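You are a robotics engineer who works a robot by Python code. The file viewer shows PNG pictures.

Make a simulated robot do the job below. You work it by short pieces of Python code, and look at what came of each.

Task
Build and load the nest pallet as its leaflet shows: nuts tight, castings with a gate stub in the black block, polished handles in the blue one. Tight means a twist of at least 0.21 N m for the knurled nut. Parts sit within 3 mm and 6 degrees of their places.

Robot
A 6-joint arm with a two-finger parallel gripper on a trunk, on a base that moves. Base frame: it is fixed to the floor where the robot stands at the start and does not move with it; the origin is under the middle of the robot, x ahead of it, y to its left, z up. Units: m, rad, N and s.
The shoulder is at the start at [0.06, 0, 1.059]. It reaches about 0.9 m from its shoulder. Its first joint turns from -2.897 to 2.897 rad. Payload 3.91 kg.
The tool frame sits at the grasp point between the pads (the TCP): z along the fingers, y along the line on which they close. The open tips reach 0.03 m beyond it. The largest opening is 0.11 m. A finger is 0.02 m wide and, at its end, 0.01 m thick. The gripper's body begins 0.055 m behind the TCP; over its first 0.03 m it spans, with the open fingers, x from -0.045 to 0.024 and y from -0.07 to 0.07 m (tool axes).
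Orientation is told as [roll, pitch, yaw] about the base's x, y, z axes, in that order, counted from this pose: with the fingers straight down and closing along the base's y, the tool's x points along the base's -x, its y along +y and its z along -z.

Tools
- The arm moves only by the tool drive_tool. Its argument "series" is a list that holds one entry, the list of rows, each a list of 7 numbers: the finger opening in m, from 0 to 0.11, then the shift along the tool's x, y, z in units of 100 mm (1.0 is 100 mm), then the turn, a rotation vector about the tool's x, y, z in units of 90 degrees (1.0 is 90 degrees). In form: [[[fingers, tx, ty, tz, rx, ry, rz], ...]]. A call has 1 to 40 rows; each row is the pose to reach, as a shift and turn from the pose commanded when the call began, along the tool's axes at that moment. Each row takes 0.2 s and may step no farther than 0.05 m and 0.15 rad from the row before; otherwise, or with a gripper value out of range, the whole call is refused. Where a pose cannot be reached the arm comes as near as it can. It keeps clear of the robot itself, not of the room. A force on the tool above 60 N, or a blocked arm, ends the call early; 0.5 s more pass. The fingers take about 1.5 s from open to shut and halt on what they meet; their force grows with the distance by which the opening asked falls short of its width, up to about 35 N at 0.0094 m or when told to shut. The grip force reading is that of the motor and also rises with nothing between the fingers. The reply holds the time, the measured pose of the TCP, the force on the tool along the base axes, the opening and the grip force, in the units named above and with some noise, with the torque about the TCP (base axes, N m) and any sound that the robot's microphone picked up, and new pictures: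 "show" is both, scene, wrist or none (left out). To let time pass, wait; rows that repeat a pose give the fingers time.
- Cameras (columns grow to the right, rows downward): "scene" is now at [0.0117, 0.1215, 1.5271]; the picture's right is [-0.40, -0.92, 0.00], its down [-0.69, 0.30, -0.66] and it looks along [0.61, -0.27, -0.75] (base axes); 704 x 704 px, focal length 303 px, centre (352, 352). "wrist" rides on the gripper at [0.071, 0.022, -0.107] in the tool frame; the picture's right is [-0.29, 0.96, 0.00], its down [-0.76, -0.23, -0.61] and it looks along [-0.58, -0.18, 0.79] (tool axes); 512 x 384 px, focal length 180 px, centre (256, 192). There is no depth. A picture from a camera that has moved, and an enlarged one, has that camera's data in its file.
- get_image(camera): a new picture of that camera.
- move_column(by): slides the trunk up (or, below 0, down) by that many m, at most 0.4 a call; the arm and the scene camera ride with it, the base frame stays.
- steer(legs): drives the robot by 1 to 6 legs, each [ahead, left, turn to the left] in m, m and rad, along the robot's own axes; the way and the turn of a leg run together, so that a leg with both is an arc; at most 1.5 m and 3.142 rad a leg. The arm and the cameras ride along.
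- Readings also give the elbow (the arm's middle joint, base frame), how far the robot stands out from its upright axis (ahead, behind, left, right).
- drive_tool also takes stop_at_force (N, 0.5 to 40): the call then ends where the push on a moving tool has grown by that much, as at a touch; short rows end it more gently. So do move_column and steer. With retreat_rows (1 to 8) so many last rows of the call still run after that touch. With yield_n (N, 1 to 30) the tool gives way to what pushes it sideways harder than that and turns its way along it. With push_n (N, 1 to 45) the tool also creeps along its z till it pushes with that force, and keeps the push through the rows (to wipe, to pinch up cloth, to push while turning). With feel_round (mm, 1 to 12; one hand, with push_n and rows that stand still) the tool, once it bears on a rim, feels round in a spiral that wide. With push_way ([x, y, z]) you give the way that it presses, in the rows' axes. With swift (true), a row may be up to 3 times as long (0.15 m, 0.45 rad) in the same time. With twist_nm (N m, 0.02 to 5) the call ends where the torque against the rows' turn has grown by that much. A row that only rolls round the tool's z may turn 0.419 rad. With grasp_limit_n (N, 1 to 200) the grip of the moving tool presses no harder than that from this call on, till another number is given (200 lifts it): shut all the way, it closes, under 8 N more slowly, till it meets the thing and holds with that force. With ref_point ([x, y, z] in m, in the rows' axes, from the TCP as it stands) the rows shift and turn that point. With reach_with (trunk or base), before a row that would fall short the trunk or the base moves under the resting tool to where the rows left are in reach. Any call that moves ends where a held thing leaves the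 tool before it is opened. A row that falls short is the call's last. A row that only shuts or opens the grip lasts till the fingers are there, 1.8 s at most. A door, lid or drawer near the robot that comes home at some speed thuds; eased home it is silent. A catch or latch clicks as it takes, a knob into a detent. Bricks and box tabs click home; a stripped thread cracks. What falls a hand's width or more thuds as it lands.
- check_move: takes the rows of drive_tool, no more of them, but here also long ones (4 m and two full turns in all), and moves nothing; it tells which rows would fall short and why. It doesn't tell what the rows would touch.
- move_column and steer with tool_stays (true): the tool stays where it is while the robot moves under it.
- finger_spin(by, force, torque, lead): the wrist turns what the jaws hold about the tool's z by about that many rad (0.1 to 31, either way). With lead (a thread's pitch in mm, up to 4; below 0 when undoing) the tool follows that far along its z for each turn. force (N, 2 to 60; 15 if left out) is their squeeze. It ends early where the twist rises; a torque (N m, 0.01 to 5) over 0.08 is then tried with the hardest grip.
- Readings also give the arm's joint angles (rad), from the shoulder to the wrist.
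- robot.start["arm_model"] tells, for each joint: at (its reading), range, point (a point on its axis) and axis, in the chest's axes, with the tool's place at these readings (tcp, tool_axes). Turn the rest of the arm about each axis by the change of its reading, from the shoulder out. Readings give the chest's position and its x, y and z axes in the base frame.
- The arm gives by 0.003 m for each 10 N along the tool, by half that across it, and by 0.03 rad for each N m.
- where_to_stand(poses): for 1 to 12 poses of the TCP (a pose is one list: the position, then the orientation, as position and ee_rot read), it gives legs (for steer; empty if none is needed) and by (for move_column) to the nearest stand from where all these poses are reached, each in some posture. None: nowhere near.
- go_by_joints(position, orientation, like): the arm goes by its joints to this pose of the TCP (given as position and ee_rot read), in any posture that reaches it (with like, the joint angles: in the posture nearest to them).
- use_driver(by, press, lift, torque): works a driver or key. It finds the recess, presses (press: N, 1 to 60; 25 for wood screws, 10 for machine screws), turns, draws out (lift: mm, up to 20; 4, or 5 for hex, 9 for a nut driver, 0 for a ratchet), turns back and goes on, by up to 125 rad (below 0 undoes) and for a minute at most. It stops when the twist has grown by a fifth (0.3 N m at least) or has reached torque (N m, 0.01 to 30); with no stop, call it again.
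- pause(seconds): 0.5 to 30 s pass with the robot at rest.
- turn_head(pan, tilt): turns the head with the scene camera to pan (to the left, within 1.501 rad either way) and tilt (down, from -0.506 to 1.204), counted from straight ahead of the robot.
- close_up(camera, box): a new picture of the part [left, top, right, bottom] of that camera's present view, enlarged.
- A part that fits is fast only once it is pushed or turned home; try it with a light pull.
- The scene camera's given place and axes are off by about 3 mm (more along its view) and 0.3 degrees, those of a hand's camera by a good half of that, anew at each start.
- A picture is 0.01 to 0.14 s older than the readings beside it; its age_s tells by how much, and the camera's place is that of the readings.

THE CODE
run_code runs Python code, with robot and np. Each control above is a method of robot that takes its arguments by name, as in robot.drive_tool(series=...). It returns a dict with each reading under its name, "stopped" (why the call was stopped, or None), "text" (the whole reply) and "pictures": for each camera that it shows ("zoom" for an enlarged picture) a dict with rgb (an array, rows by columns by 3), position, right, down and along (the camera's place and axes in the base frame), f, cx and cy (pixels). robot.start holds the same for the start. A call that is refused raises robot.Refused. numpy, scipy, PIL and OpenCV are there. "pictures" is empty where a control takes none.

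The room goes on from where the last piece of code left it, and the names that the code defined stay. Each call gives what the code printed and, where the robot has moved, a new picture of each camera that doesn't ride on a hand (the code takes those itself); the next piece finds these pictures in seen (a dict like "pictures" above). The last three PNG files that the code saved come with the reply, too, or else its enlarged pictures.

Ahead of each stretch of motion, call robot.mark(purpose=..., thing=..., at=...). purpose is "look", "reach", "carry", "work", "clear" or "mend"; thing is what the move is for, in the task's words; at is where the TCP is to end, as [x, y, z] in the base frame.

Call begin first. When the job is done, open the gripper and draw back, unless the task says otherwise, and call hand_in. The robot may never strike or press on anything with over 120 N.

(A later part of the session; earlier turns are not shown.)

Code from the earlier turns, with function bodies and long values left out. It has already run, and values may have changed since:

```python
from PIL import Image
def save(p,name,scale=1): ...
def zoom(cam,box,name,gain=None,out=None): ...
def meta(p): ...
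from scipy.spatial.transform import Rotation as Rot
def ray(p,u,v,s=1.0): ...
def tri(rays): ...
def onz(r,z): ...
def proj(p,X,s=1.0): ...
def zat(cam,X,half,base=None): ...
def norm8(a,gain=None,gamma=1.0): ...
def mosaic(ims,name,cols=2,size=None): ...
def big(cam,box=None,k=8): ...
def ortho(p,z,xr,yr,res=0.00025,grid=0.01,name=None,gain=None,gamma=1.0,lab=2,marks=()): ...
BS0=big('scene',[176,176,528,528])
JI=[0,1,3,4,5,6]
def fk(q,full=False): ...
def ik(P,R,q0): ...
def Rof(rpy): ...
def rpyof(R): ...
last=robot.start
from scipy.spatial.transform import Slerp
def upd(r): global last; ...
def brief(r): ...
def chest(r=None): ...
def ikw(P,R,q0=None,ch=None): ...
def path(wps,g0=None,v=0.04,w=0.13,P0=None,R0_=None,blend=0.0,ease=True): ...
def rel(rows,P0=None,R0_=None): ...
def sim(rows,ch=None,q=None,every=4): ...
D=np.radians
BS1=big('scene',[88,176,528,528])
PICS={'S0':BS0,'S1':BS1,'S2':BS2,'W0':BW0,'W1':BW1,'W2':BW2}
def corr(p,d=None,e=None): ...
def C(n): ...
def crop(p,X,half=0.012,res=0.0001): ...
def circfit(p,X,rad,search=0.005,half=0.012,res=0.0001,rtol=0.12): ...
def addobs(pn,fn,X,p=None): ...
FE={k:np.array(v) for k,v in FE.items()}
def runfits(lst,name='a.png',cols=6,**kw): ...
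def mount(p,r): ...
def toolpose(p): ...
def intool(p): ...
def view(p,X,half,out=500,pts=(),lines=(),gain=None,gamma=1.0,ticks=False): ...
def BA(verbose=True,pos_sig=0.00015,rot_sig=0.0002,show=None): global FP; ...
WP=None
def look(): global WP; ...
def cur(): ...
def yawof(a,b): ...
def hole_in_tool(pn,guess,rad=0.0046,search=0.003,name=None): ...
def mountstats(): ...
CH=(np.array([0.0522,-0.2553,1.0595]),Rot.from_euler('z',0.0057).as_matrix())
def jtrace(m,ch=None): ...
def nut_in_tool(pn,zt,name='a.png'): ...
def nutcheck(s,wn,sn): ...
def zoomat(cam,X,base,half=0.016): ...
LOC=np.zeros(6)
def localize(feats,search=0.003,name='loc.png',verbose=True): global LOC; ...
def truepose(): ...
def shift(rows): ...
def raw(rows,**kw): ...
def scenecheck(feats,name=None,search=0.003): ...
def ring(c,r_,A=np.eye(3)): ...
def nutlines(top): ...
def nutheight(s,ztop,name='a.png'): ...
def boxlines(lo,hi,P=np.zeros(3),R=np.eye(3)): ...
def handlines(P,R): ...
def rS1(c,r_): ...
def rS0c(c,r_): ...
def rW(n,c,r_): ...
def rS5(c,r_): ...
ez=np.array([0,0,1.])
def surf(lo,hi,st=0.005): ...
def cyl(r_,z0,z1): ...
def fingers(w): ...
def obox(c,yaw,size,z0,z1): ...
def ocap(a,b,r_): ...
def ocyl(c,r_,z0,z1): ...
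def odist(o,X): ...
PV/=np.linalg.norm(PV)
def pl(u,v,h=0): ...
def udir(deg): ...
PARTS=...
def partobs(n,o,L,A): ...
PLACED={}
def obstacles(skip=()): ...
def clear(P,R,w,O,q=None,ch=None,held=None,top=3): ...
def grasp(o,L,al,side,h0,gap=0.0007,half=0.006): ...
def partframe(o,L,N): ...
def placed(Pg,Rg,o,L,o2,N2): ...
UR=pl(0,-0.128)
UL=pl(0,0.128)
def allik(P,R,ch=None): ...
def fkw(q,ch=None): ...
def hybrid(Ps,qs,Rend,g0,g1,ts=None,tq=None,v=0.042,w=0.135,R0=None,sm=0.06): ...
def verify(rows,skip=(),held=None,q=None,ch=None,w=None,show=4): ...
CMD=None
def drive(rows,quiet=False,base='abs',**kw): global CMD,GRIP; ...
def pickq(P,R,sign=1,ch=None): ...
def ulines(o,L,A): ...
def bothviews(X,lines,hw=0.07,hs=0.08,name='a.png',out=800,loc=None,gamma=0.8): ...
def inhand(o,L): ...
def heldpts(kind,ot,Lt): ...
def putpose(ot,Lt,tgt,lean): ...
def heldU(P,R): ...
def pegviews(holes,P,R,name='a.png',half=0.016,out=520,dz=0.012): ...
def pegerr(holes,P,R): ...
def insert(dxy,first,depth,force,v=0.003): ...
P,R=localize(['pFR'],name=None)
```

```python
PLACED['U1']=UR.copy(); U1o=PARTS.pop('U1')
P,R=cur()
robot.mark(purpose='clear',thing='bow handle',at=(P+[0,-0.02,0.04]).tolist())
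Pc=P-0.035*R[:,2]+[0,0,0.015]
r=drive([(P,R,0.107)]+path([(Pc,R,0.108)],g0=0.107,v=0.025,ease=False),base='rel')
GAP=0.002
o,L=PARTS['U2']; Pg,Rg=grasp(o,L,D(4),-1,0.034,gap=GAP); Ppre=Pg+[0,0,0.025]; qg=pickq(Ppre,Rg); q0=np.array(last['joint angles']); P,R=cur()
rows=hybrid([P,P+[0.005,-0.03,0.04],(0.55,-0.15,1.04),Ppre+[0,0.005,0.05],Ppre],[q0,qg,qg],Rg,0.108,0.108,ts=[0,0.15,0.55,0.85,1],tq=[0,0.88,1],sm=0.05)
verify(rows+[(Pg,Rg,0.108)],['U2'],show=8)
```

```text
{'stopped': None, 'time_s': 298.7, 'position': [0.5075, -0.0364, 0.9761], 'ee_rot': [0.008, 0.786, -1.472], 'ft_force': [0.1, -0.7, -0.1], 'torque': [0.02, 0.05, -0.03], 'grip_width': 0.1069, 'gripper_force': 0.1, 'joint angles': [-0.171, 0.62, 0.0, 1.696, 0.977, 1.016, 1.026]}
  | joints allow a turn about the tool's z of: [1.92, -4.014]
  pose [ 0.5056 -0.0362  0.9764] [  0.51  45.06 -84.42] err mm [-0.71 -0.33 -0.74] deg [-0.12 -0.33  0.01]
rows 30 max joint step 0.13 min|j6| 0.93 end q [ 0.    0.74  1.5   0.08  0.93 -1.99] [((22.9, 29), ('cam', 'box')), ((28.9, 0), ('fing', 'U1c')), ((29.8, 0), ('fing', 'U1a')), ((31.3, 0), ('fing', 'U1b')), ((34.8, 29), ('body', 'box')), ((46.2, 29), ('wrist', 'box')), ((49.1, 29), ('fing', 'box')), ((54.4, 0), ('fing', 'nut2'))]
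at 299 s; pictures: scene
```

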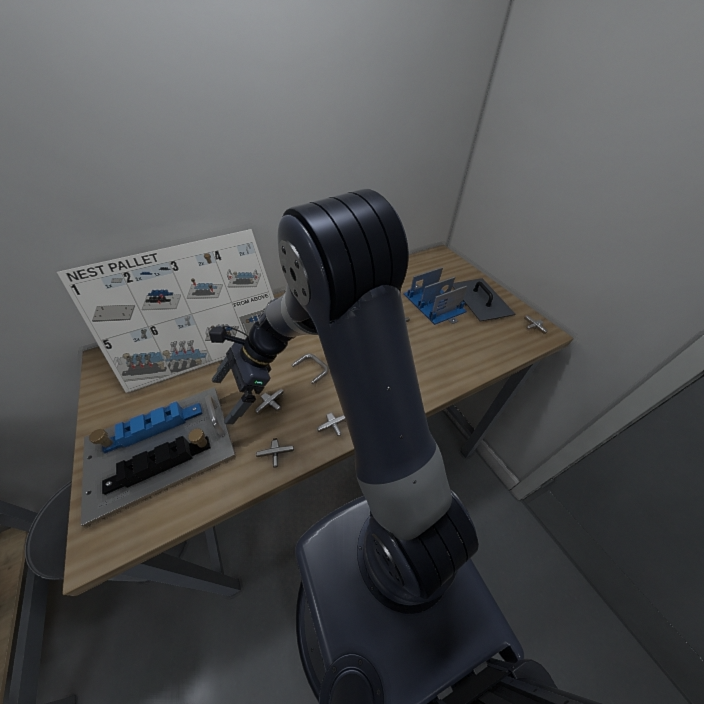

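```python
robot.mark(purpose='reach',thing='second bow handle',at=Pg.tolist())
r=drive(rows+path([(Pg+[0,0,0.0005],Rg,0.106)],P0=Ppre,R0_=Rg,g0=0.108,v=0.008,ease=False))
P,R=cur(); print('corner z',[(P+R@np.array([0.01,sg*0.057,0.03]))[2] for sg in(-1,1)])
bothviews(o-0.02*L,ulines(o,L,np.cross(L,ez)))
```

```text
{'stopped': None, 'time_s': 305.9, 'position': [0.5765, -0.2411, 0.912], 'ee_rot': [0.0, -0.07, 1.949], 'ft_force': [-1.2, 0.3, 0.3], 'torque': [0.0, 0.02, 0.01], 'grip_width': 0.1069, 'gripper_force': 0.1, 'joint angles': [0.007, 0.742, 0.0, 1.492, 0.082, 0.935, -2.0]}
  | joints allow a turn about the tool's z of: [4.887, -0.873]
  pose [ 0.5778 -0.2415  0.9111] [  0.17  -4.04 111.77] err mm [ 2.31 -1.83 -0.99] deg [-0.02  0.17  0.18]
corner z [np.float64(0.8803404011516789), np.float64(0.8806716643634417)]
at 306 s; pictures: scene, a.png
```

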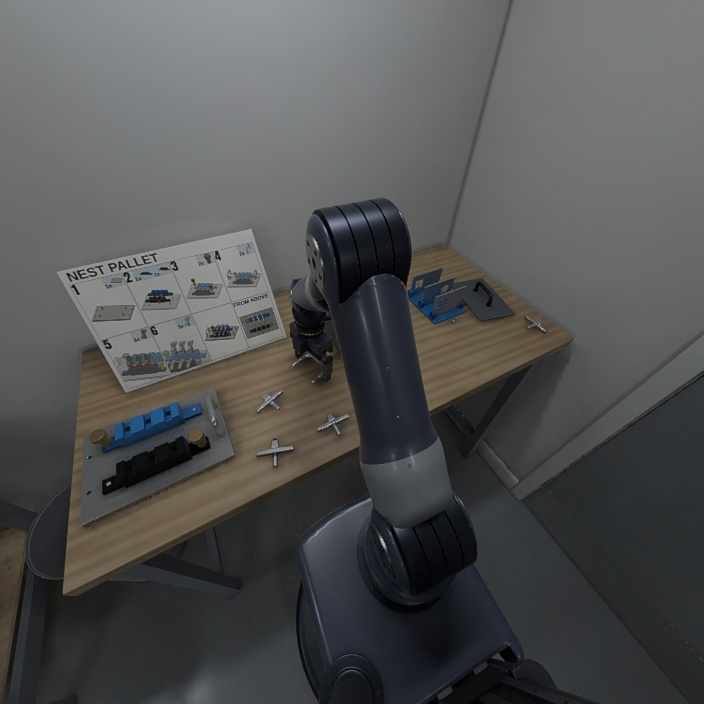

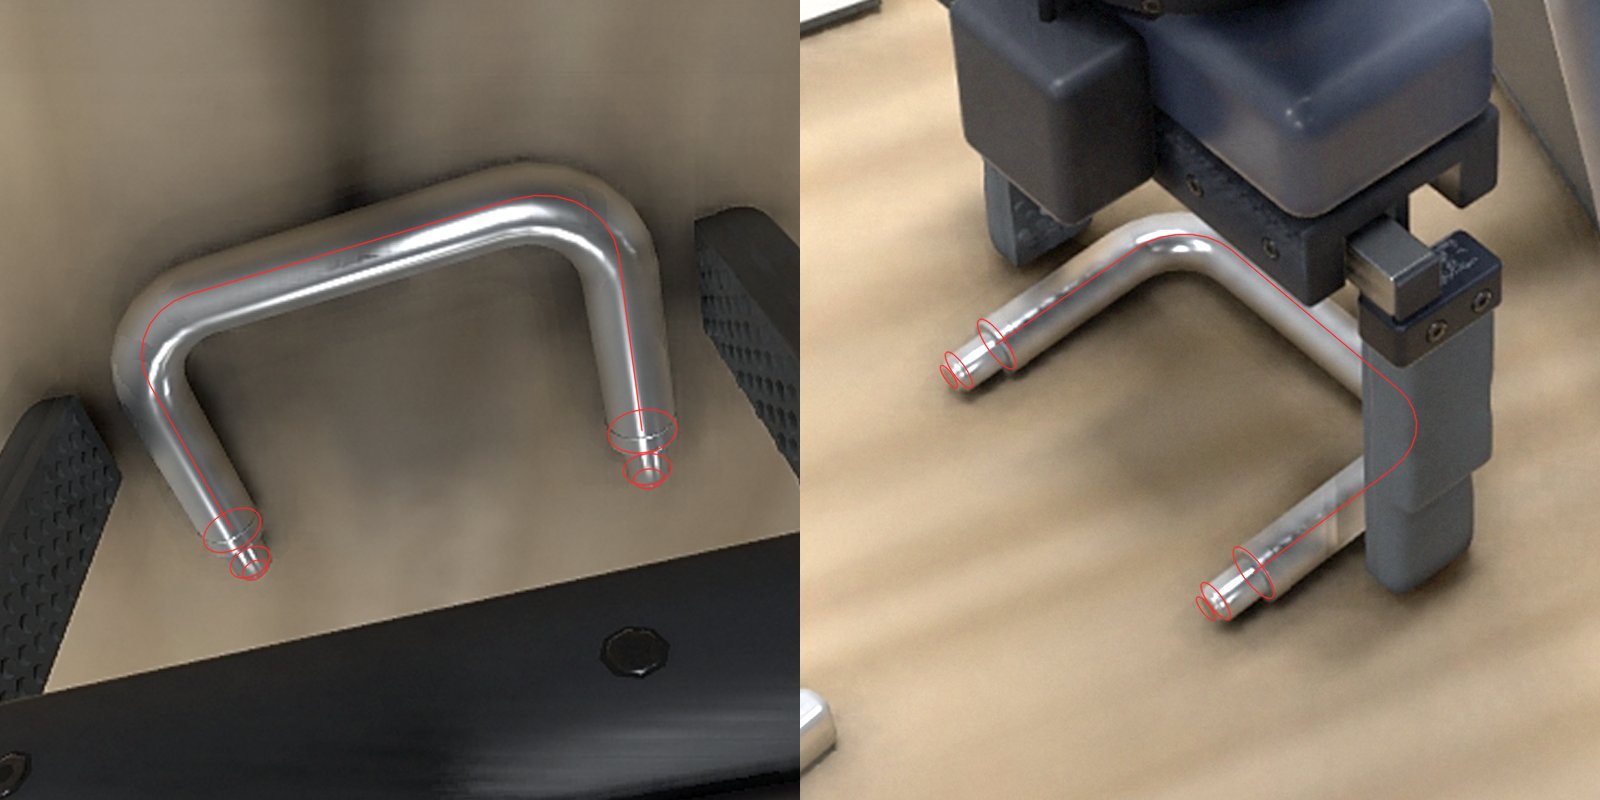

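```python
P,R=cur(); r=drive([(P,R,0.0)],base='rel'); assert 0.086<r['grip_width']<0.094
OT,LT_=inhand(o,L); P,R=cur()
o2,L2=U1o; M=Rot.from_euler('z',np.arctan2(L2[1],L2[0])-np.arctan2(L[1],L[0])).as_matrix(); R2=M@R; P2=o2-R2@OT; P2[2]=P[2]+0.0005
robot.mark(purpose='carry',thing='second bow handle',at=P2.tolist())
rows=path([(P+[0,0.004,0.028],R,0),(P2+[0,-0.004,0.028],R2,0),(P2+[0,0,0.005],R2,0)],v=0.03,blend=0.6); rows+=[(P2+[0,0,0.002],R2,0),(P2,R2,0)]
verify(rows,['U2'],held=heldpts('U',OT,LT_),w=0.092)
r=drive(rows)
PARTS['U2']=(o2,L2); o,L=PARTS['U2']
P,R=cur()
rows=[(P,R,0.106)]
for k,al in enumerate([9,16,23,30,37,42,45]):
    Pk,Rk=grasp(o,L,D(al),-1,0.034-0.006*(k+1)/7,gap=0.005 if k<6 else 0.004); rows.append((Pk,Rk,0.106))
Pg,Rg=grasp(o,L,D(45),-1,0.028,gap=0.0023); rows.append((Pg,Rg,0.106))
verify(rows,['U2'])
robot.mark(purpose='reach',thing='second bow handle',at=Pg.tolist())
r=drive(rows)
P,R=cur(); print('corner z',[(P+R@np.array([0.01,sg*0.057,0.03]))[2] for sg in(-1,1)])
bothviews(o-0.02*L,ulines(o,L,np.cross(L,ez)))
```

```text
{'stopped': None, 'time_s': 307.0, 'position': [0.5765, -0.2411, 0.9123], 'ee_rot': [0.002, -0.071, 1.949], 'ft_force': [0.2, 0.1, -0.2], 'torque': [0.01, -0.01, -0.01], 'grip_width': 0.0895, 'gripper_force': 35.3, 'joint angles': [0.007, 0.744, 0.0, 1.489, 0.08, 0.939, -1.998]}
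  | mean force: [-0.32, 0.1, 0.17] | joints allow a turn about the tool's z of: [4.887, -0.873]
  pose [ 0.5768 -0.2399  0.9116] [  0.26  -3.99 111.73] err mm [-1.07  1.56  0.5 ] deg [-0.08  0.07 -0.03]
rows 11 max joint step 0.07 min|j6| 0.97 end q [-0.26  0.88  1.24  0.08  1.04 -1.63] [((0.3, 10), ('held', 'table')), ((17.7, 10), ('fing', 'leaflet')), ((18.4, 8), ('fing', 'hAs')), ((20.9, 5), ('held', 'hAs'))]
{'stopped': None, 'time_s': 310.2, 'position': [0.6214, -0.1054, 0.9138], 'ee_rot': [0.006, -0.071, 1.857], 'ft_force': [0.3, 0.3, -1.1], 'torque': [0.01, 0.01, 0.01], 'grip_width': 0.0895, 'gripper_force': 34.9, 'joint angles': [-0.248, 0.867, 0.0, 1.243, 0.084, 1.038, -1.646]}
  | joints allow a turn about the tool's z of: [4.538, -1.222]
  pose [ 0.6204 -0.1057  0.9131] [  0.29  -4.11 106.37] err mm [-1.47 -1.83  0.94] deg [0.1  0.06 0.35]
rows 9 max joint step 0.14 min|j6| 1.04 end q [ 0.01  1.03  1.16  0.78  1.32 -2.2 ] [((11.8, 8), ('fing', 'leaflet')), ((12.0, 2), ('fing', 'hAs')), ((19.2, 8), ('body', 'leaflet')), ((23.1, 8), ('fing', 'hAw'))]
{'stopped': None, 'time_s': 312.3, 'position': [0.6276, -0.1184, 0.9088], 'ee_rot': [-0.002, -0.783, 1.85], 'ft_force': [-0.2, -0.2, -0.2], 'torque': [0.01, -0.02, 0.02], 'grip_width': 0.1061, 'gripper_force': 0.1, 'joint angles': [0.012, 1.026, 0.0, 1.155, 0.773, 1.323, -2.197]}
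  | joints allow a turn about the tool's z of: [5.061, -0.698]
  pose [ 0.6261 -0.1183  0.9101] [  0.03 -44.8  105.9 ] err mm [0.19 0.41 0.55] deg [-0.2  -0.03  0.03]
corner z [np.float64(0.8817789770696456), np.float64(0.8818264026395928)]
at 312 s; pictures: scene, a.png
```

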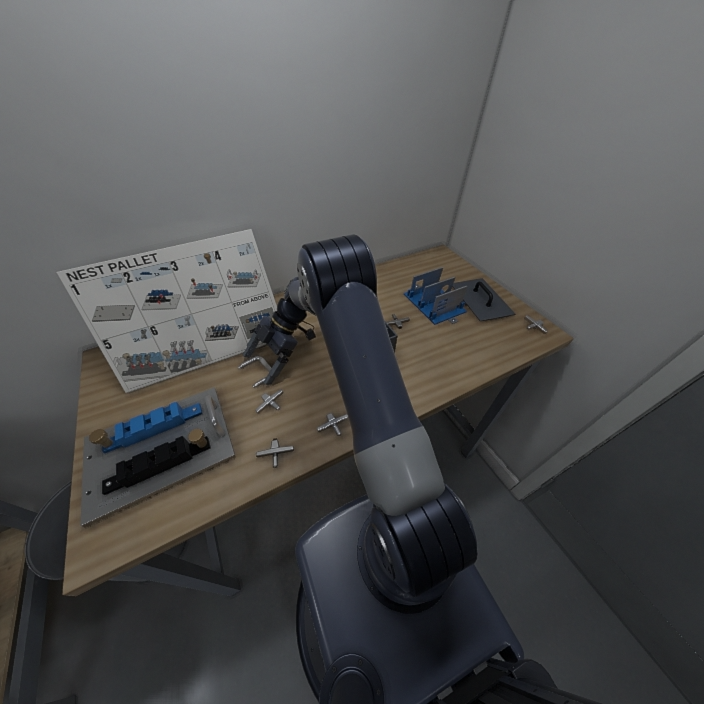

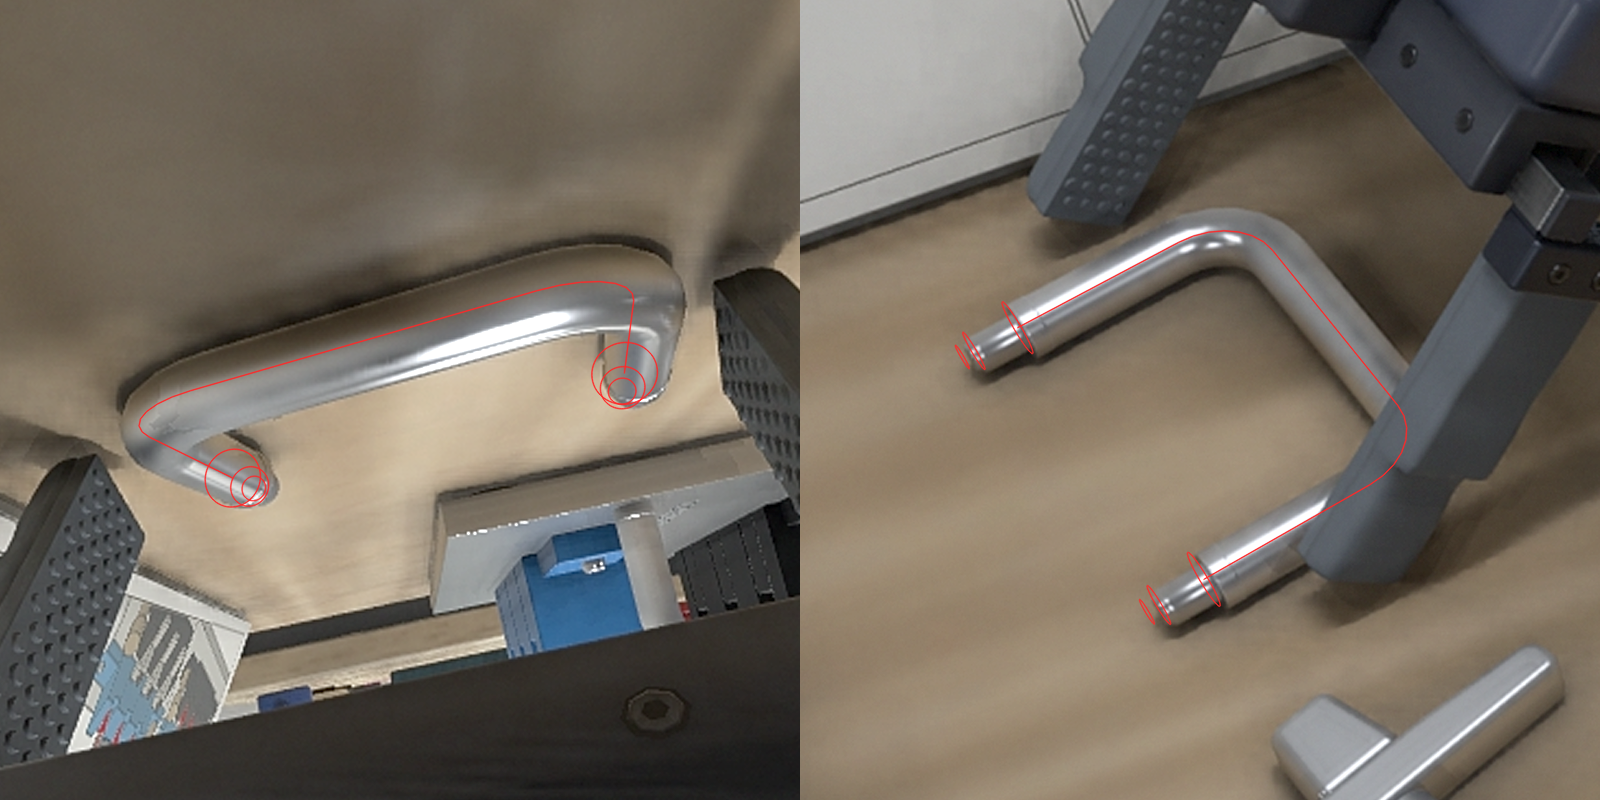

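```python
P,R=cur(); r=drive([(P-[0,0,0.001],R,0.1),(P-[0,0,0.001],R,0.0)],base='rel'); assert 0.086<r['grip_width']<0.094
o=o-0.0013*L; OT,LT_=inhand(o,L); print(OT,LT_)
bothviews(o-0.02*L,ulines(o,L,np.cross(L,ez)))
s0=corr(dict(BS0['base'],cam='scene'))
print('bench foot',onz(ray(s0,158,647),0.03),'far foot',onz(ray(s0,120,490),0.03))
print('bench top corner',tri([ray(s0,5,369),rW('W16',22,548)]),tri([ray(s0,5,369),rW('W16',0,570)]))
for z in(0.85,0.9,0.95): print(z,onz(ray(s0,5,369),z),onz(rW('W16',22,548),z),onz(rW('W16',210,575),z))
print('table leg foot',onz(ray(s0,292,548),0.0),onz(ray(corr(dict(BS1['base'],cam='scene')),238,586),0.03))
save(PICS['W16']['base'],'b.png',2)
```

```text
{'stopped': None, 'time_s': 313.7, 'position': [0.6273, -0.1184, 0.9092], 'ee_rot': [0.005, -0.782, 1.844], 'ft_force': [0.0, -0.3, -0.6], 'torque': [-0.02, 0.01, -0.01], 'grip_width': 0.0899, 'gripper_force': 35.0, 'joint angles': [0.014, 1.028, 0.0, 1.154, 0.771, 1.326, -2.194]}
  | joints allow a turn about the tool's z of: [5.061, -0.698]
  pose [ 0.6258 -0.1194  0.9089] [  0.37 -44.78 105.63] err mm [-0.32 -1.13 -0.23] deg [-0.08  0.23 -0.04]
[-0.0126  0.      0.0462] [-0.7098  0.      0.7044]
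bench foot [0.2209 0.7695 0.03  ] far foot [0.8614 0.9226 0.03  ]
bench top corner (array([0.8558, 0.7745, 0.8678]), [2.68, 2.68]) (array([0.8409, 0.7583, 0.8901]), [5.87, 5.87])
0.85 [0.8831 0.7943 0.85  ] [0.8754 0.8202 0.85  ] [0.6748 0.7856 0.85  ]
0.9 [0.8186 0.7443 0.9   ] [0.8075 0.6746 0.9   ] [0.6514 0.6477 0.9   ]
0.95 [0.754  0.6943 0.95  ] [0.7397 0.5291 0.95  ] [0.628  0.5098 0.95  ]
table leg foot [0.3243 0.2571 0.    ] [0.3296 0.2288 0.03  ]
at 314 s; pictures: scene, a.png, b.png
```

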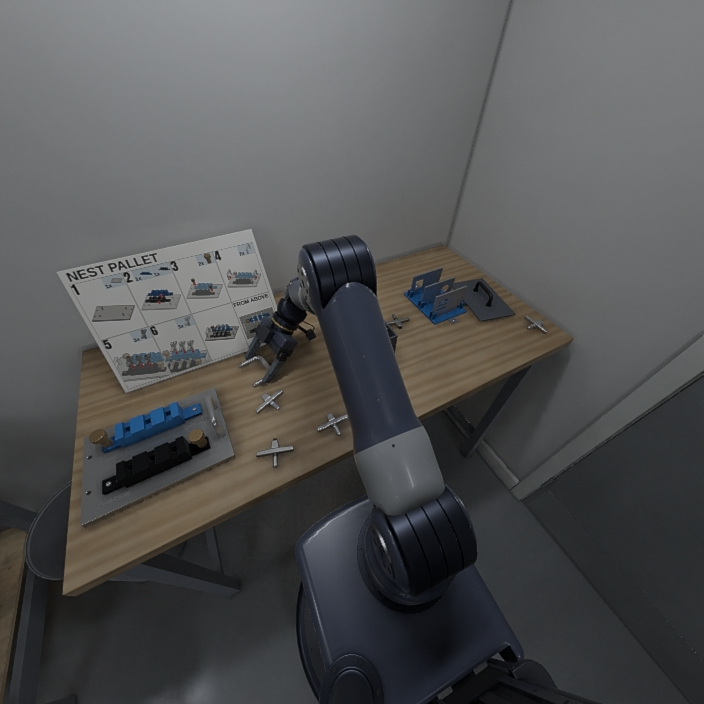

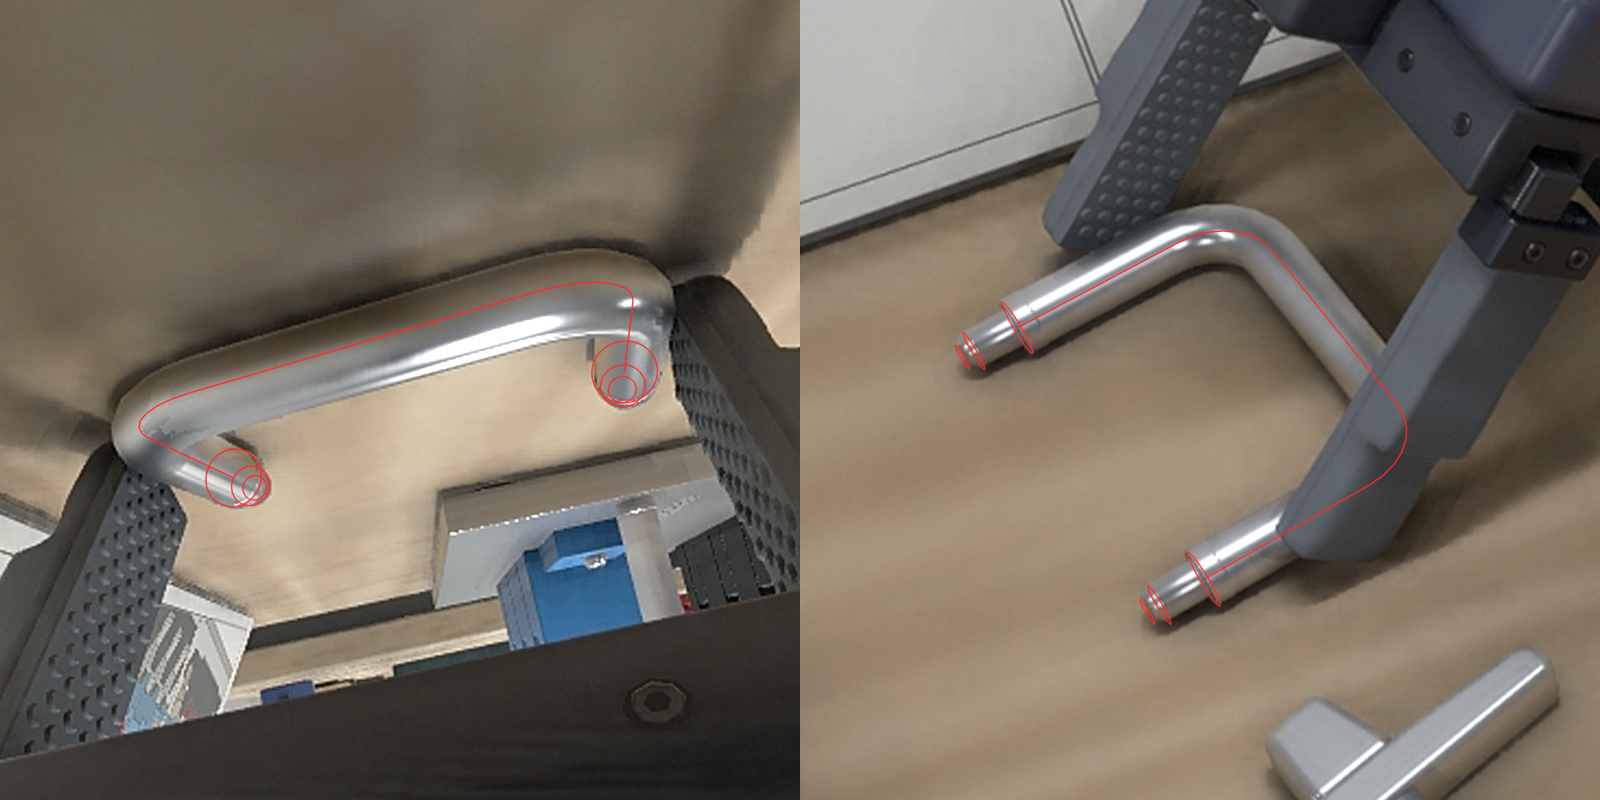

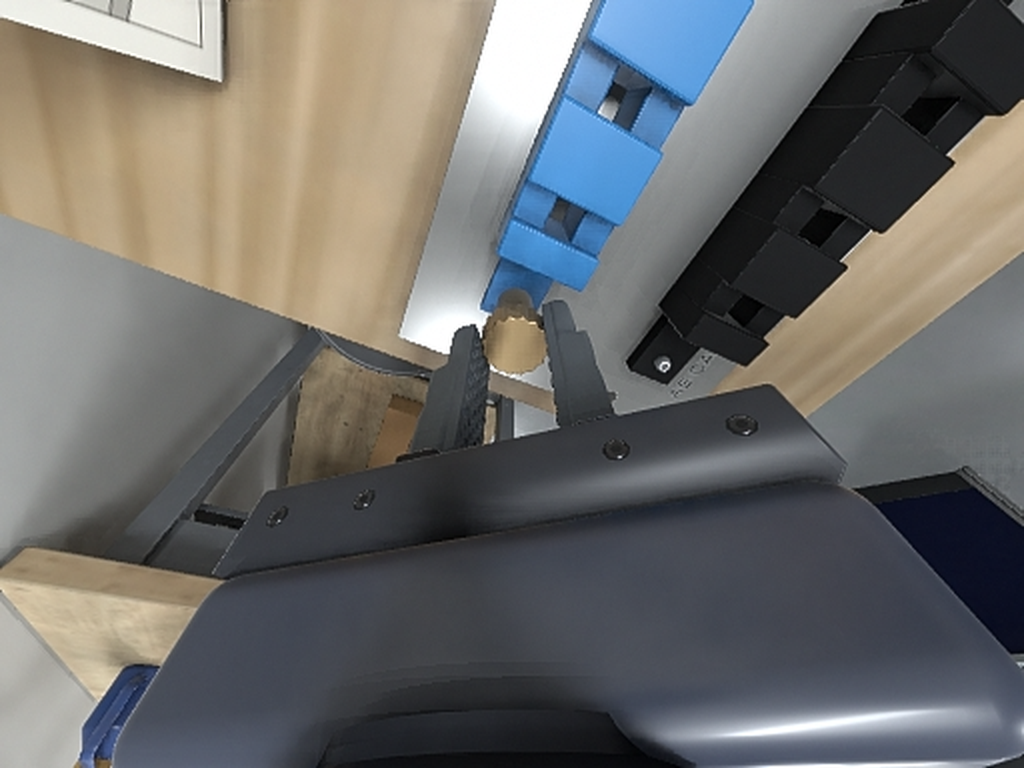

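```python
Pp,Rp=putpose(OT,LT_,UL,-PV); Ph=Pp+[0,0,0.022]
for dy in(0.14,0.18,0.22):
    ch=(CH[0]+[0,dy,0],CH[1]); print(dy,[q[JI].round(2) for q in allik(Pp,Rp,ch)])
P,R=cur(); q0=np.array(last['joint angles'])
Rm=Slerp([0,1],Rot.from_matrix([R,Rp]))(0.62).as_matrix(); Pm=np.array([0.52,-0.01,1.05])
rows=path([(P+[-0.006,0,0.045],R,0),(P+[-0.04,0.01,0.11],Slerp([0,1],Rot.from_matrix([R,Rp]))(0.22).as_matrix(),0),(Pm,Rm,0)],blend=0.8)
HP=heldpts('U',OT,LT_); qm=verify(rows,['U2'],held=HP,w=0.092,show=6)
ch=(CH[0]+[0,0.18,0],CH[1]); Pm2=Pm+[0,0.18,0]
rows2=path([(Ph+[0,0,0.05],Rp,0),(Ph,Rp,0)],P0=Pm2,R0_=Rm,g0=0,blend=0.8,v=0.03)
verify([(Pm2,Rm,0)]+rows2+[(Pp,Rp,0)],['U2'],held=HP,w=0.092,q=qm,ch=ch,show=6)
```

```text
0.14 [array([-1.  ,  1.26,  0.59,  2.66, -1.92,  2.46]), array([-1.  ,  1.26,  0.59, -0.48,  1.92, -0.68])]
0.18 [array([-0.96,  1.15,  0.81,  2.65, -1.81,  2.49]), array([-0.96,  1.15,  0.81, -0.49,  1.81, -0.66])]
0.22 [array([-0.92,  1.06,  1.  ,  2.64, -1.71,  2.5 ]), array([-0.92,  1.06,  1.  , -0.5 ,  1.71, -0.64])]
rows 11 max joint step 0.15 min|j6| 1.24 end q [-0.6   0.61  1.25 -0.16  1.4  -1.09] [((18.2, 0), ('held', 'table')), ((23.4, 0), ('held', 'hAs')), ((25.8, 0), ('fing', 'hAs')), ((28.9, 0), ('fing', 'leaflet')), ((30.3, 0), ('body', 'leaflet')), ((31.7, 0), ('held', 'leaflet'))]
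rows 11 max joint step 0.11 min|j6| 1.40 end q [-0.96  1.15  0.81 -0.49  1.81 -0.66] [((-7.2, 10), ('held', 'plate')), ((2.6, 10), ('held', 'table')), ((13.2, 10), ('fing', 'plate')), ((13.7, 5), ('held', 'nut1')), ((21.7, 9), ('fing', 'nut1')), ((39.7, 3), ('held', 'blue'))]
at 314 s; pictures: none, as the robot has not moved
```

```python
def steer(legs):
    global CH,CMD
    P0,R0_=cur(); dRc=R0_.T@CMD[1]
    r=upd(robot.steer(legs=legs)); look(); c,A=chest(); yaw=np.arctan2(A[1,0],A[0,0]); CH=(np.r_[c[:2],1.0595],Rot.from_euler('z',yaw).as_matrix())
    P,R=cur(); CMD=(P,R@dRc); print('steer',r['stopped'],r['robot x, y, heading'],CH[0],'pose',P,np.degrees(rpyof(R)).round(2)); return r
robot.mark(purpose='carry',thing='second bow handle',at=Pp.tolist())
r=drive(rows); assert r['grip_width']>0.086
steer([[0,0.20,0]])
rows2=path([(Ph+[0,0,0.05],Rp,0),(Ph,Rp,0)],blend=0.8,v=0.03)
verify(rows2,['U2'],held=HP,w=0.092)
r=drive(rows2); save(WP,'w.png',2)
P,R=cur()
a,b=bothviews(UL+[0,0,0.025],ulines(*heldU(P,R))+[ring(FE[h],0.0046) for h in('hFL','hNL')],hw=0.065,hs=0.07)
```

```text
{'stopped': None, 'time_s': 316.5, 'position': [0.5208, -0.0106, 1.0502], 'ee_rot': [0.037, 0.194, 1.739], 'ft_force': [-0.4, 0.1, -1.4], 'torque': [-0.02, 0.01, 0.01], 'grip_width': 0.0899, 'gripper_force': 35.0, 'joint angles': [-0.6, 0.609, 0.0, 1.244, -0.161, 1.405, -1.093]}
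  | joints allow a turn about the tool's z of: [4.014, -1.92]
  pose [ 0.5203 -0.0104  1.0501] [ 2.28 11.14 99.64] err mm [ 0.34 -0.38  0.05] deg [-0.12  0.06  0.04]
steer None [0.0494, -0.0569, 0.002] [ 0.0515 -0.0547  1.0595] pose [0.5185 0.1903 1.05  ] [ 2.12 11.11 99.61]
rows 9 max joint step 0.10 min|j6| 1.43 end q [-0.94  1.07  0.9  -0.5   1.79 -0.67] [((10.0, 8), ('held', 'plate')), ((15.4, 4), ('held', 'nut1')), ((21.7, 8), ('fing', 'nut1')), ((24.6, 8), ('held', 'table'))]
{'stopped': None, 'time_s': 320.6, 'position': [0.4786, 0.2876, 0.9556], 'ee_rot': [0.006, 0.789, 1.669], 'ft_force': [-0.7, 0.1, -0.8], 'torque': [0.01, -0.01, -0.01], 'grip_width': 0.0899, 'gripper_force': 35.0, 'joint angles': [-0.935, 1.066, 0.0, 0.904, -0.499, 1.787, -0.675]}
  | joints allow a turn about the tool's z of: [3.665, -2.269]
  pose [0.478  0.2874 0.9567] [ 0.33 45.23 95.68] err mm [ 0.74 -1.76 -0.35] deg [-0.03  0.23  0.11]
at 321 s; pictures: scene, w.png, a.png
```

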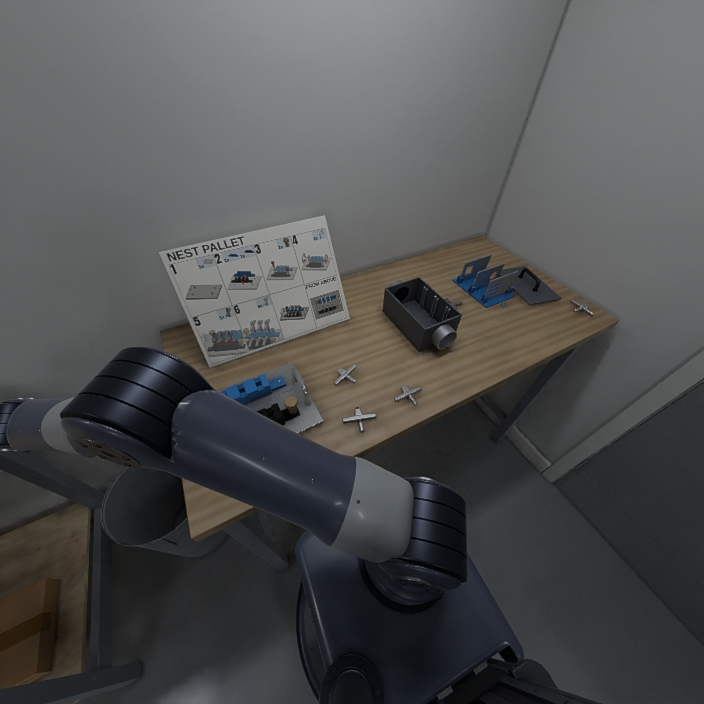

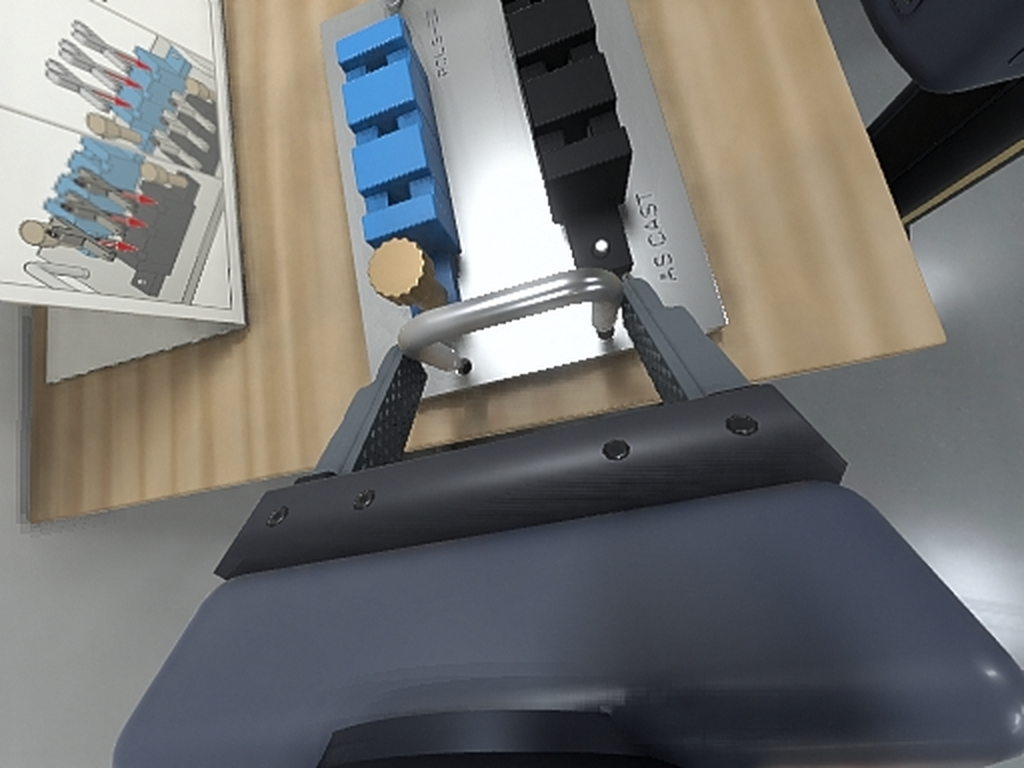

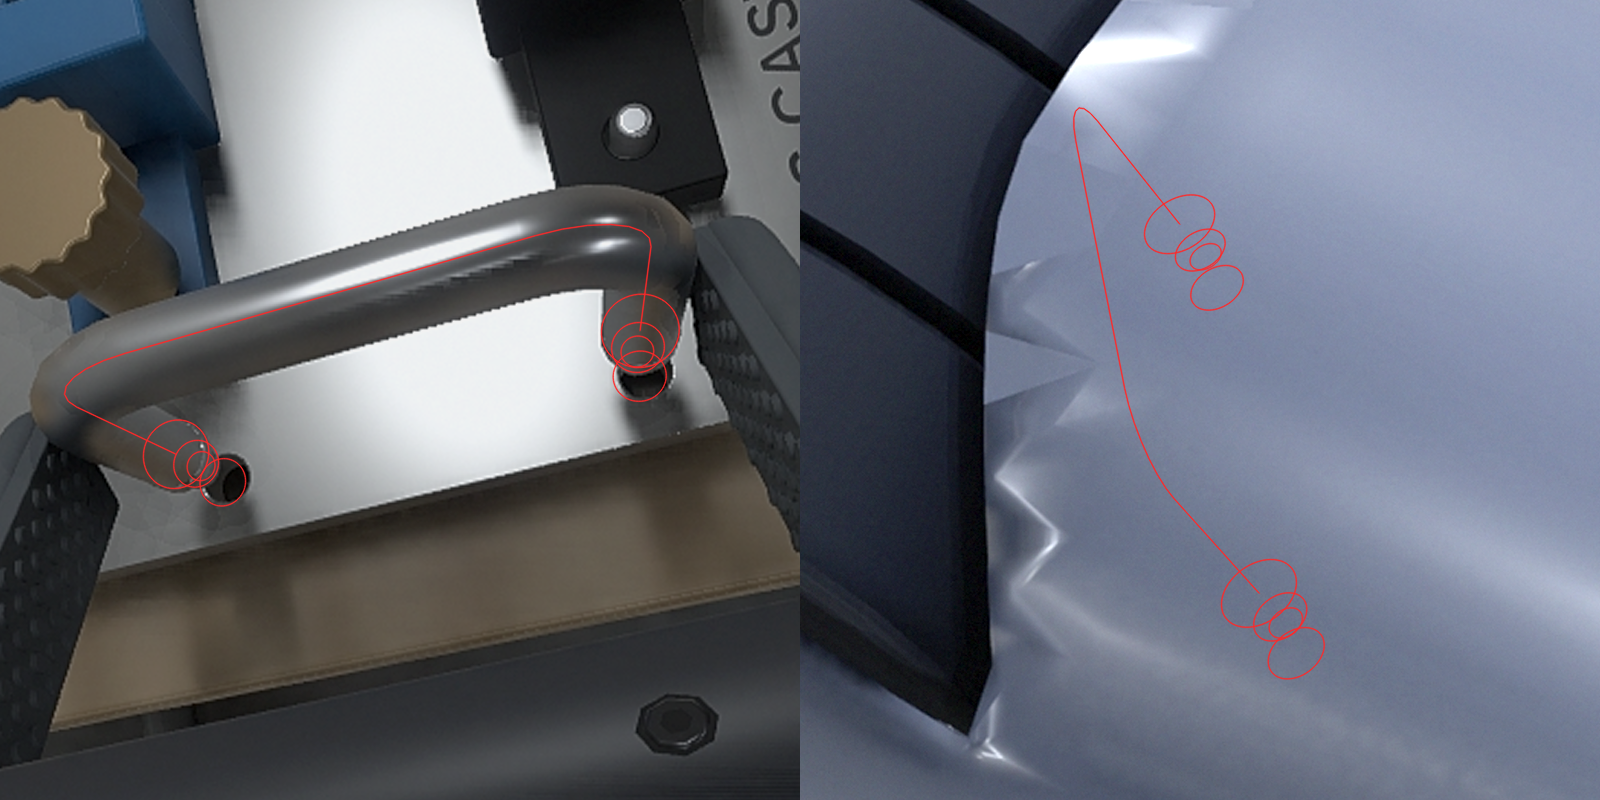

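```python
P,R=localize(['pNL','hFL','hNL'])
lines=ulines(*heldU(P,R))[:-1]+[ring(FE[h],0.0046) for h in('hFL','hNL')]; ims=[]
for h in('hFL','hNL'):
    X=FE[h]+[0,0,0.012]; c=corr(zoomat('wrist',X,WP,0.016),None,LOC); ims+=[view(c,X,0.016,450,gamma=0.8)['rgb'],view(c,X,0.016,450,lines=lines,gamma=0.8)['rgb']]
mosaic(ims,'a.png',cols=4); pegerr(['hFL','hNL'],P,R)
PICS['S20']=big('scene',[264,264,616,440])
```

```text
pNL [-1.12 -0.42  0.  ] 4.32
   hFL [-0.75 -0.82  0.  ] 9.66
   hNL [-0.97 -0.82  0.  ] 10.0
  true-read mm [ 0.92  0.66 -0.12] deg [0.01 0.02 0.09] cost 3.0
  tip - hFL [ 1.56 -0.84  9.4 ]
  tip - hNL [ 1.45 -1.22  9.71]
  leg dir [-0.0044 -0.0004 -1.    ]
at 321 s; pictures: loc.png, a.png
```

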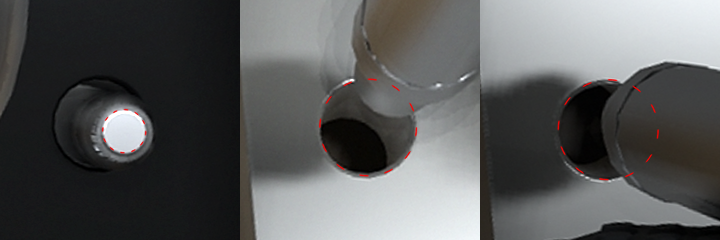

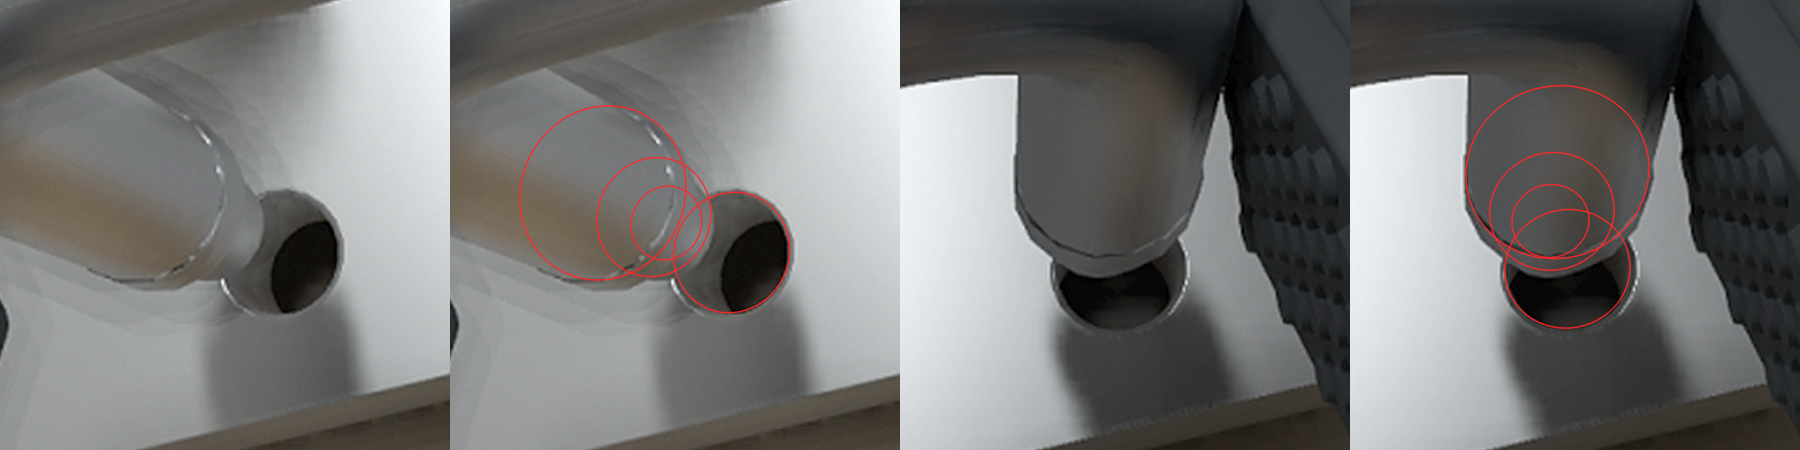

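```python
r=insert((-0.0014,0.0007),0.006,0.026,8)
P,R=localize(['pNL'],name=None); pegerr(['hFL','hNL'],P,R)
X=UL+[0,0,0.01]; c=corr(zoomat('wrist',X,WP,0.045),None,LOC); Image.fromarray(view(c,X,0.06,900,lines=ulines(*heldU(P,R))[:-1],gamma=0.8)['rgb']).save('a.png')
```

```text
{'stopped': "stopped in row 10: the force on the tool changed by as much as was asked; the commanded pose now lies on the row's line, as far along as the tool got", 'time_s': 323.2, 'position': [0.477, 0.2885, 0.9359], 'ee_rot': [0.0, 0.792, 1.664], 'ft_force': [-2.0, 0.1, 0.3], 'torque': [-0.03, -0.14, 0.03], 'grip_width': 0.0899, 'gripper_force': 35.1, 'joint angles': [-0.941, 1.096, 0.0, 0.913, -0.497, 1.756, -0.653]}
  | joints allow a turn about the tool's z of: [3.665, -2.269] | heard: snap
  pose [0.4768 0.289  0.9367] [-0.02 45.35 95.4 ] err mm [0.14 0.88 5.94] deg [-0.09 -0.25 -0.04]
   pNL [-0.54  0.53  0.  ] 4.31
  true-read mm [ 0.52 -0.46  0.08] deg [-0.01 -0.01  0.01] cost 0.2
  tip - hFL [  0.13  -0.59 -10.21]
  tip - hNL [  0.01  -0.79 -10.28]
  leg dir [ 0.0006 -0.0025 -1.    ]
at 323 s; pictures: scene, a.png
```

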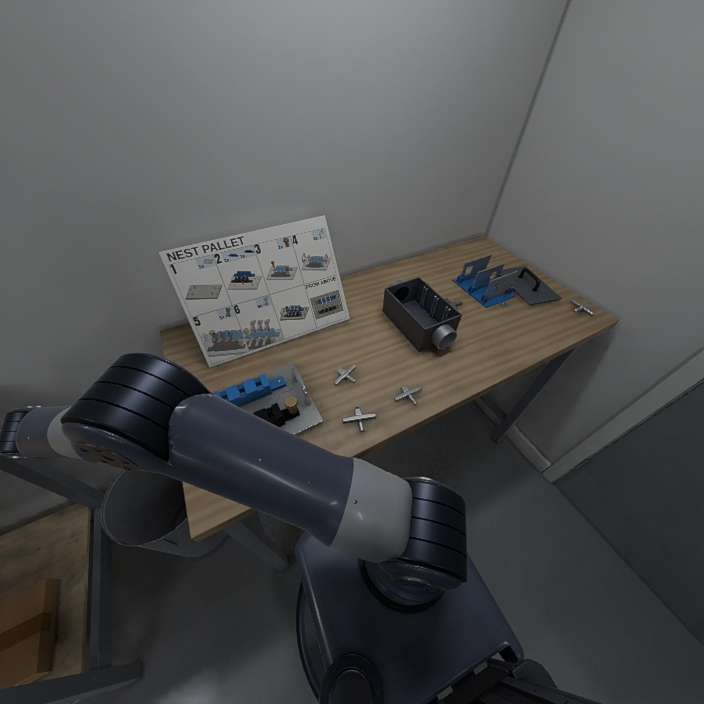

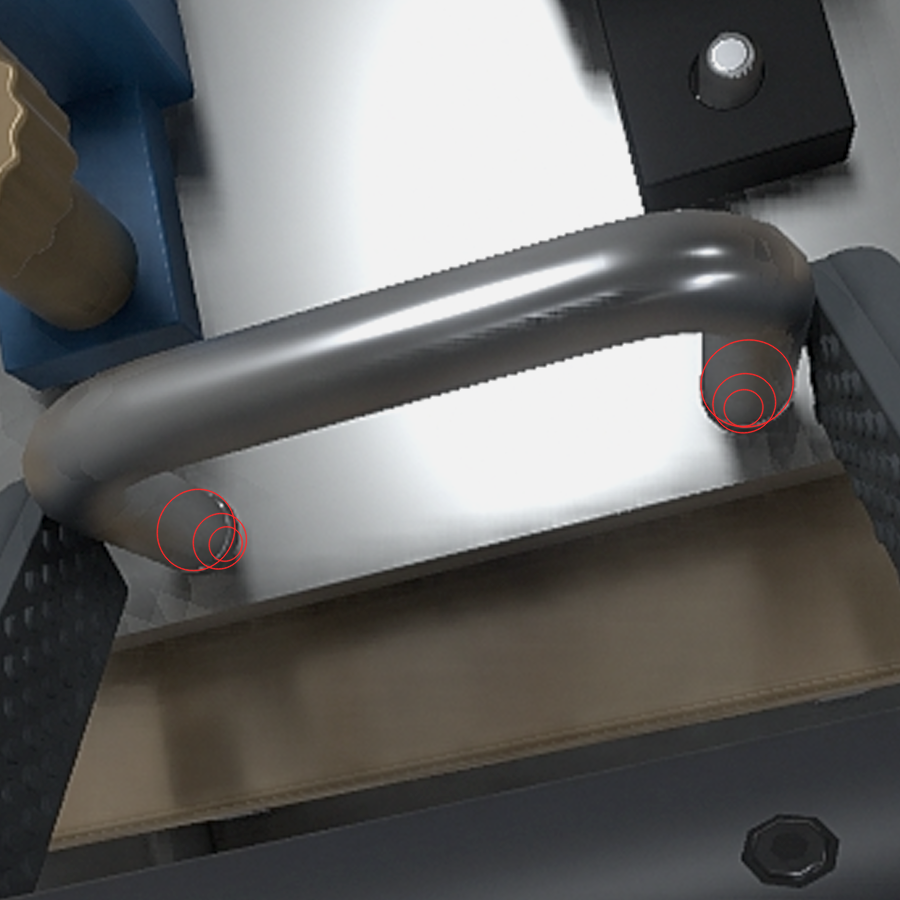

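```python
r=insert((0,0),0.001,0.008,14,v=0.002)
P,R=localize(['pNL'],name=None); pegerr(['hFL','hNL'],P,R)
X=UL+[0,0,0.01]; c=corr(zoomat('wrist',X,WP,0.045),None,LOC); Image.fromarray(view(c,X,0.06,700,lines=ulines(*heldU(P,R))[:-1],gamma=0.8)['rgb']).save('a.png')
```

```text
{'stopped': "stopped in row 5: the force on the tool changed by as much as was asked; the commanded pose now lies on the row's line, as far along as the tool got", 'time_s': 324.7, 'position': [0.477, 0.2885, 0.9359], 'ee_rot': [-0.001, 0.793, 1.664], 'ft_force': [-0.6, -0.1, -1.1], 'torque': [-0.04, -0.11, -0.04], 'grip_width': 0.0899, 'gripper_force': 35.0, 'joint angles': [-0.941, 1.096, 0.0, 0.911, -0.497, 1.758, -0.653]}
  | joints allow a turn about the tool's z of: [3.665, -2.269]
  pose [0.4768 0.2881 0.9365] [-0.03 45.4  95.45] err mm [ 0.05 -0.89  7.83] deg [-0.05 -0.01  0.06]
   pNL [-0.4 -0.3  0. ] 4.31
  true-read mm [ 0.38  0.25 -0.06] deg [ 0.01 -0.01  0.  ] cost 0.1
  tip - hFL [  0.06  -0.75 -10.49]
  tip - hNL [ -0.05  -1.04 -10.58]
  leg dir [ 0.0008 -0.003  -1.    ]
at 325 s; pictures: scene, a.png
```

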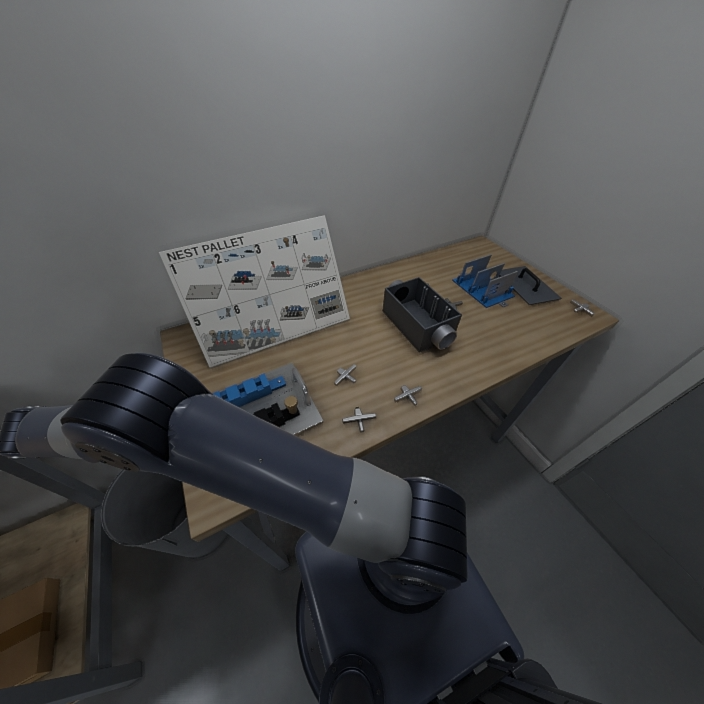

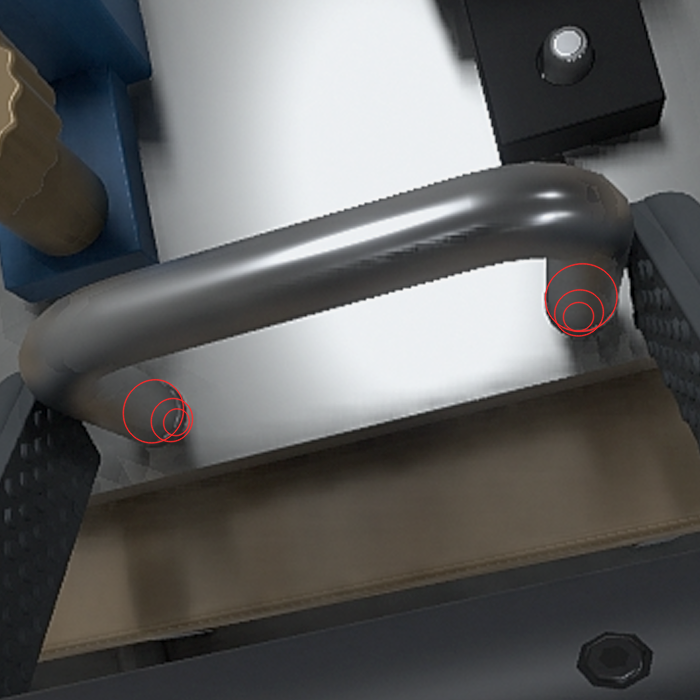

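```python
PLACED['U2']=UL.copy(); PARTS.pop('U2')
def xlines(o,L,A,faces=(-1,1)):
    N=np.cross(A,L); out=[]
    if N[2]>0.5: N=-N
    prof=[(-0.039,0),(0.039,0),(0.039,-0.008),(0.009,-0.011),(0.0062,-0.030),(-0.0062,-0.030),(-0.009,-0.011),(-0.039,-0.008),(-0.039,0)]
    for f in faces: out.append([o+a*A+l*L+f*0.006*N for a,l in prof])
    out.append([o+a*A+l*L for a,l in [(-0.0055,0),(-0.0055,0.031),(0.0055,0.031),(0.0055,0)]])
    return out
def partview(pn,n,half=0.05,out=560,gamma=0.8):
    o,L=PARTS[n]; p=C(pn) if isinstance(pn,str) else pn
    return view(p,o,half,out,lines=xlines(o,L,np.cross(L,ez),faces=(-1,)),gamma=gamma)['rgb']
mosaic([partview('S1','hA'),partview('S1','hB'),partview('S1','hC'),partview('S5','hD'),partview('S5','hE'),partview('S5','hX')],'a.png',cols=3)
```

```text
at 325 s; pictures: a.png
```

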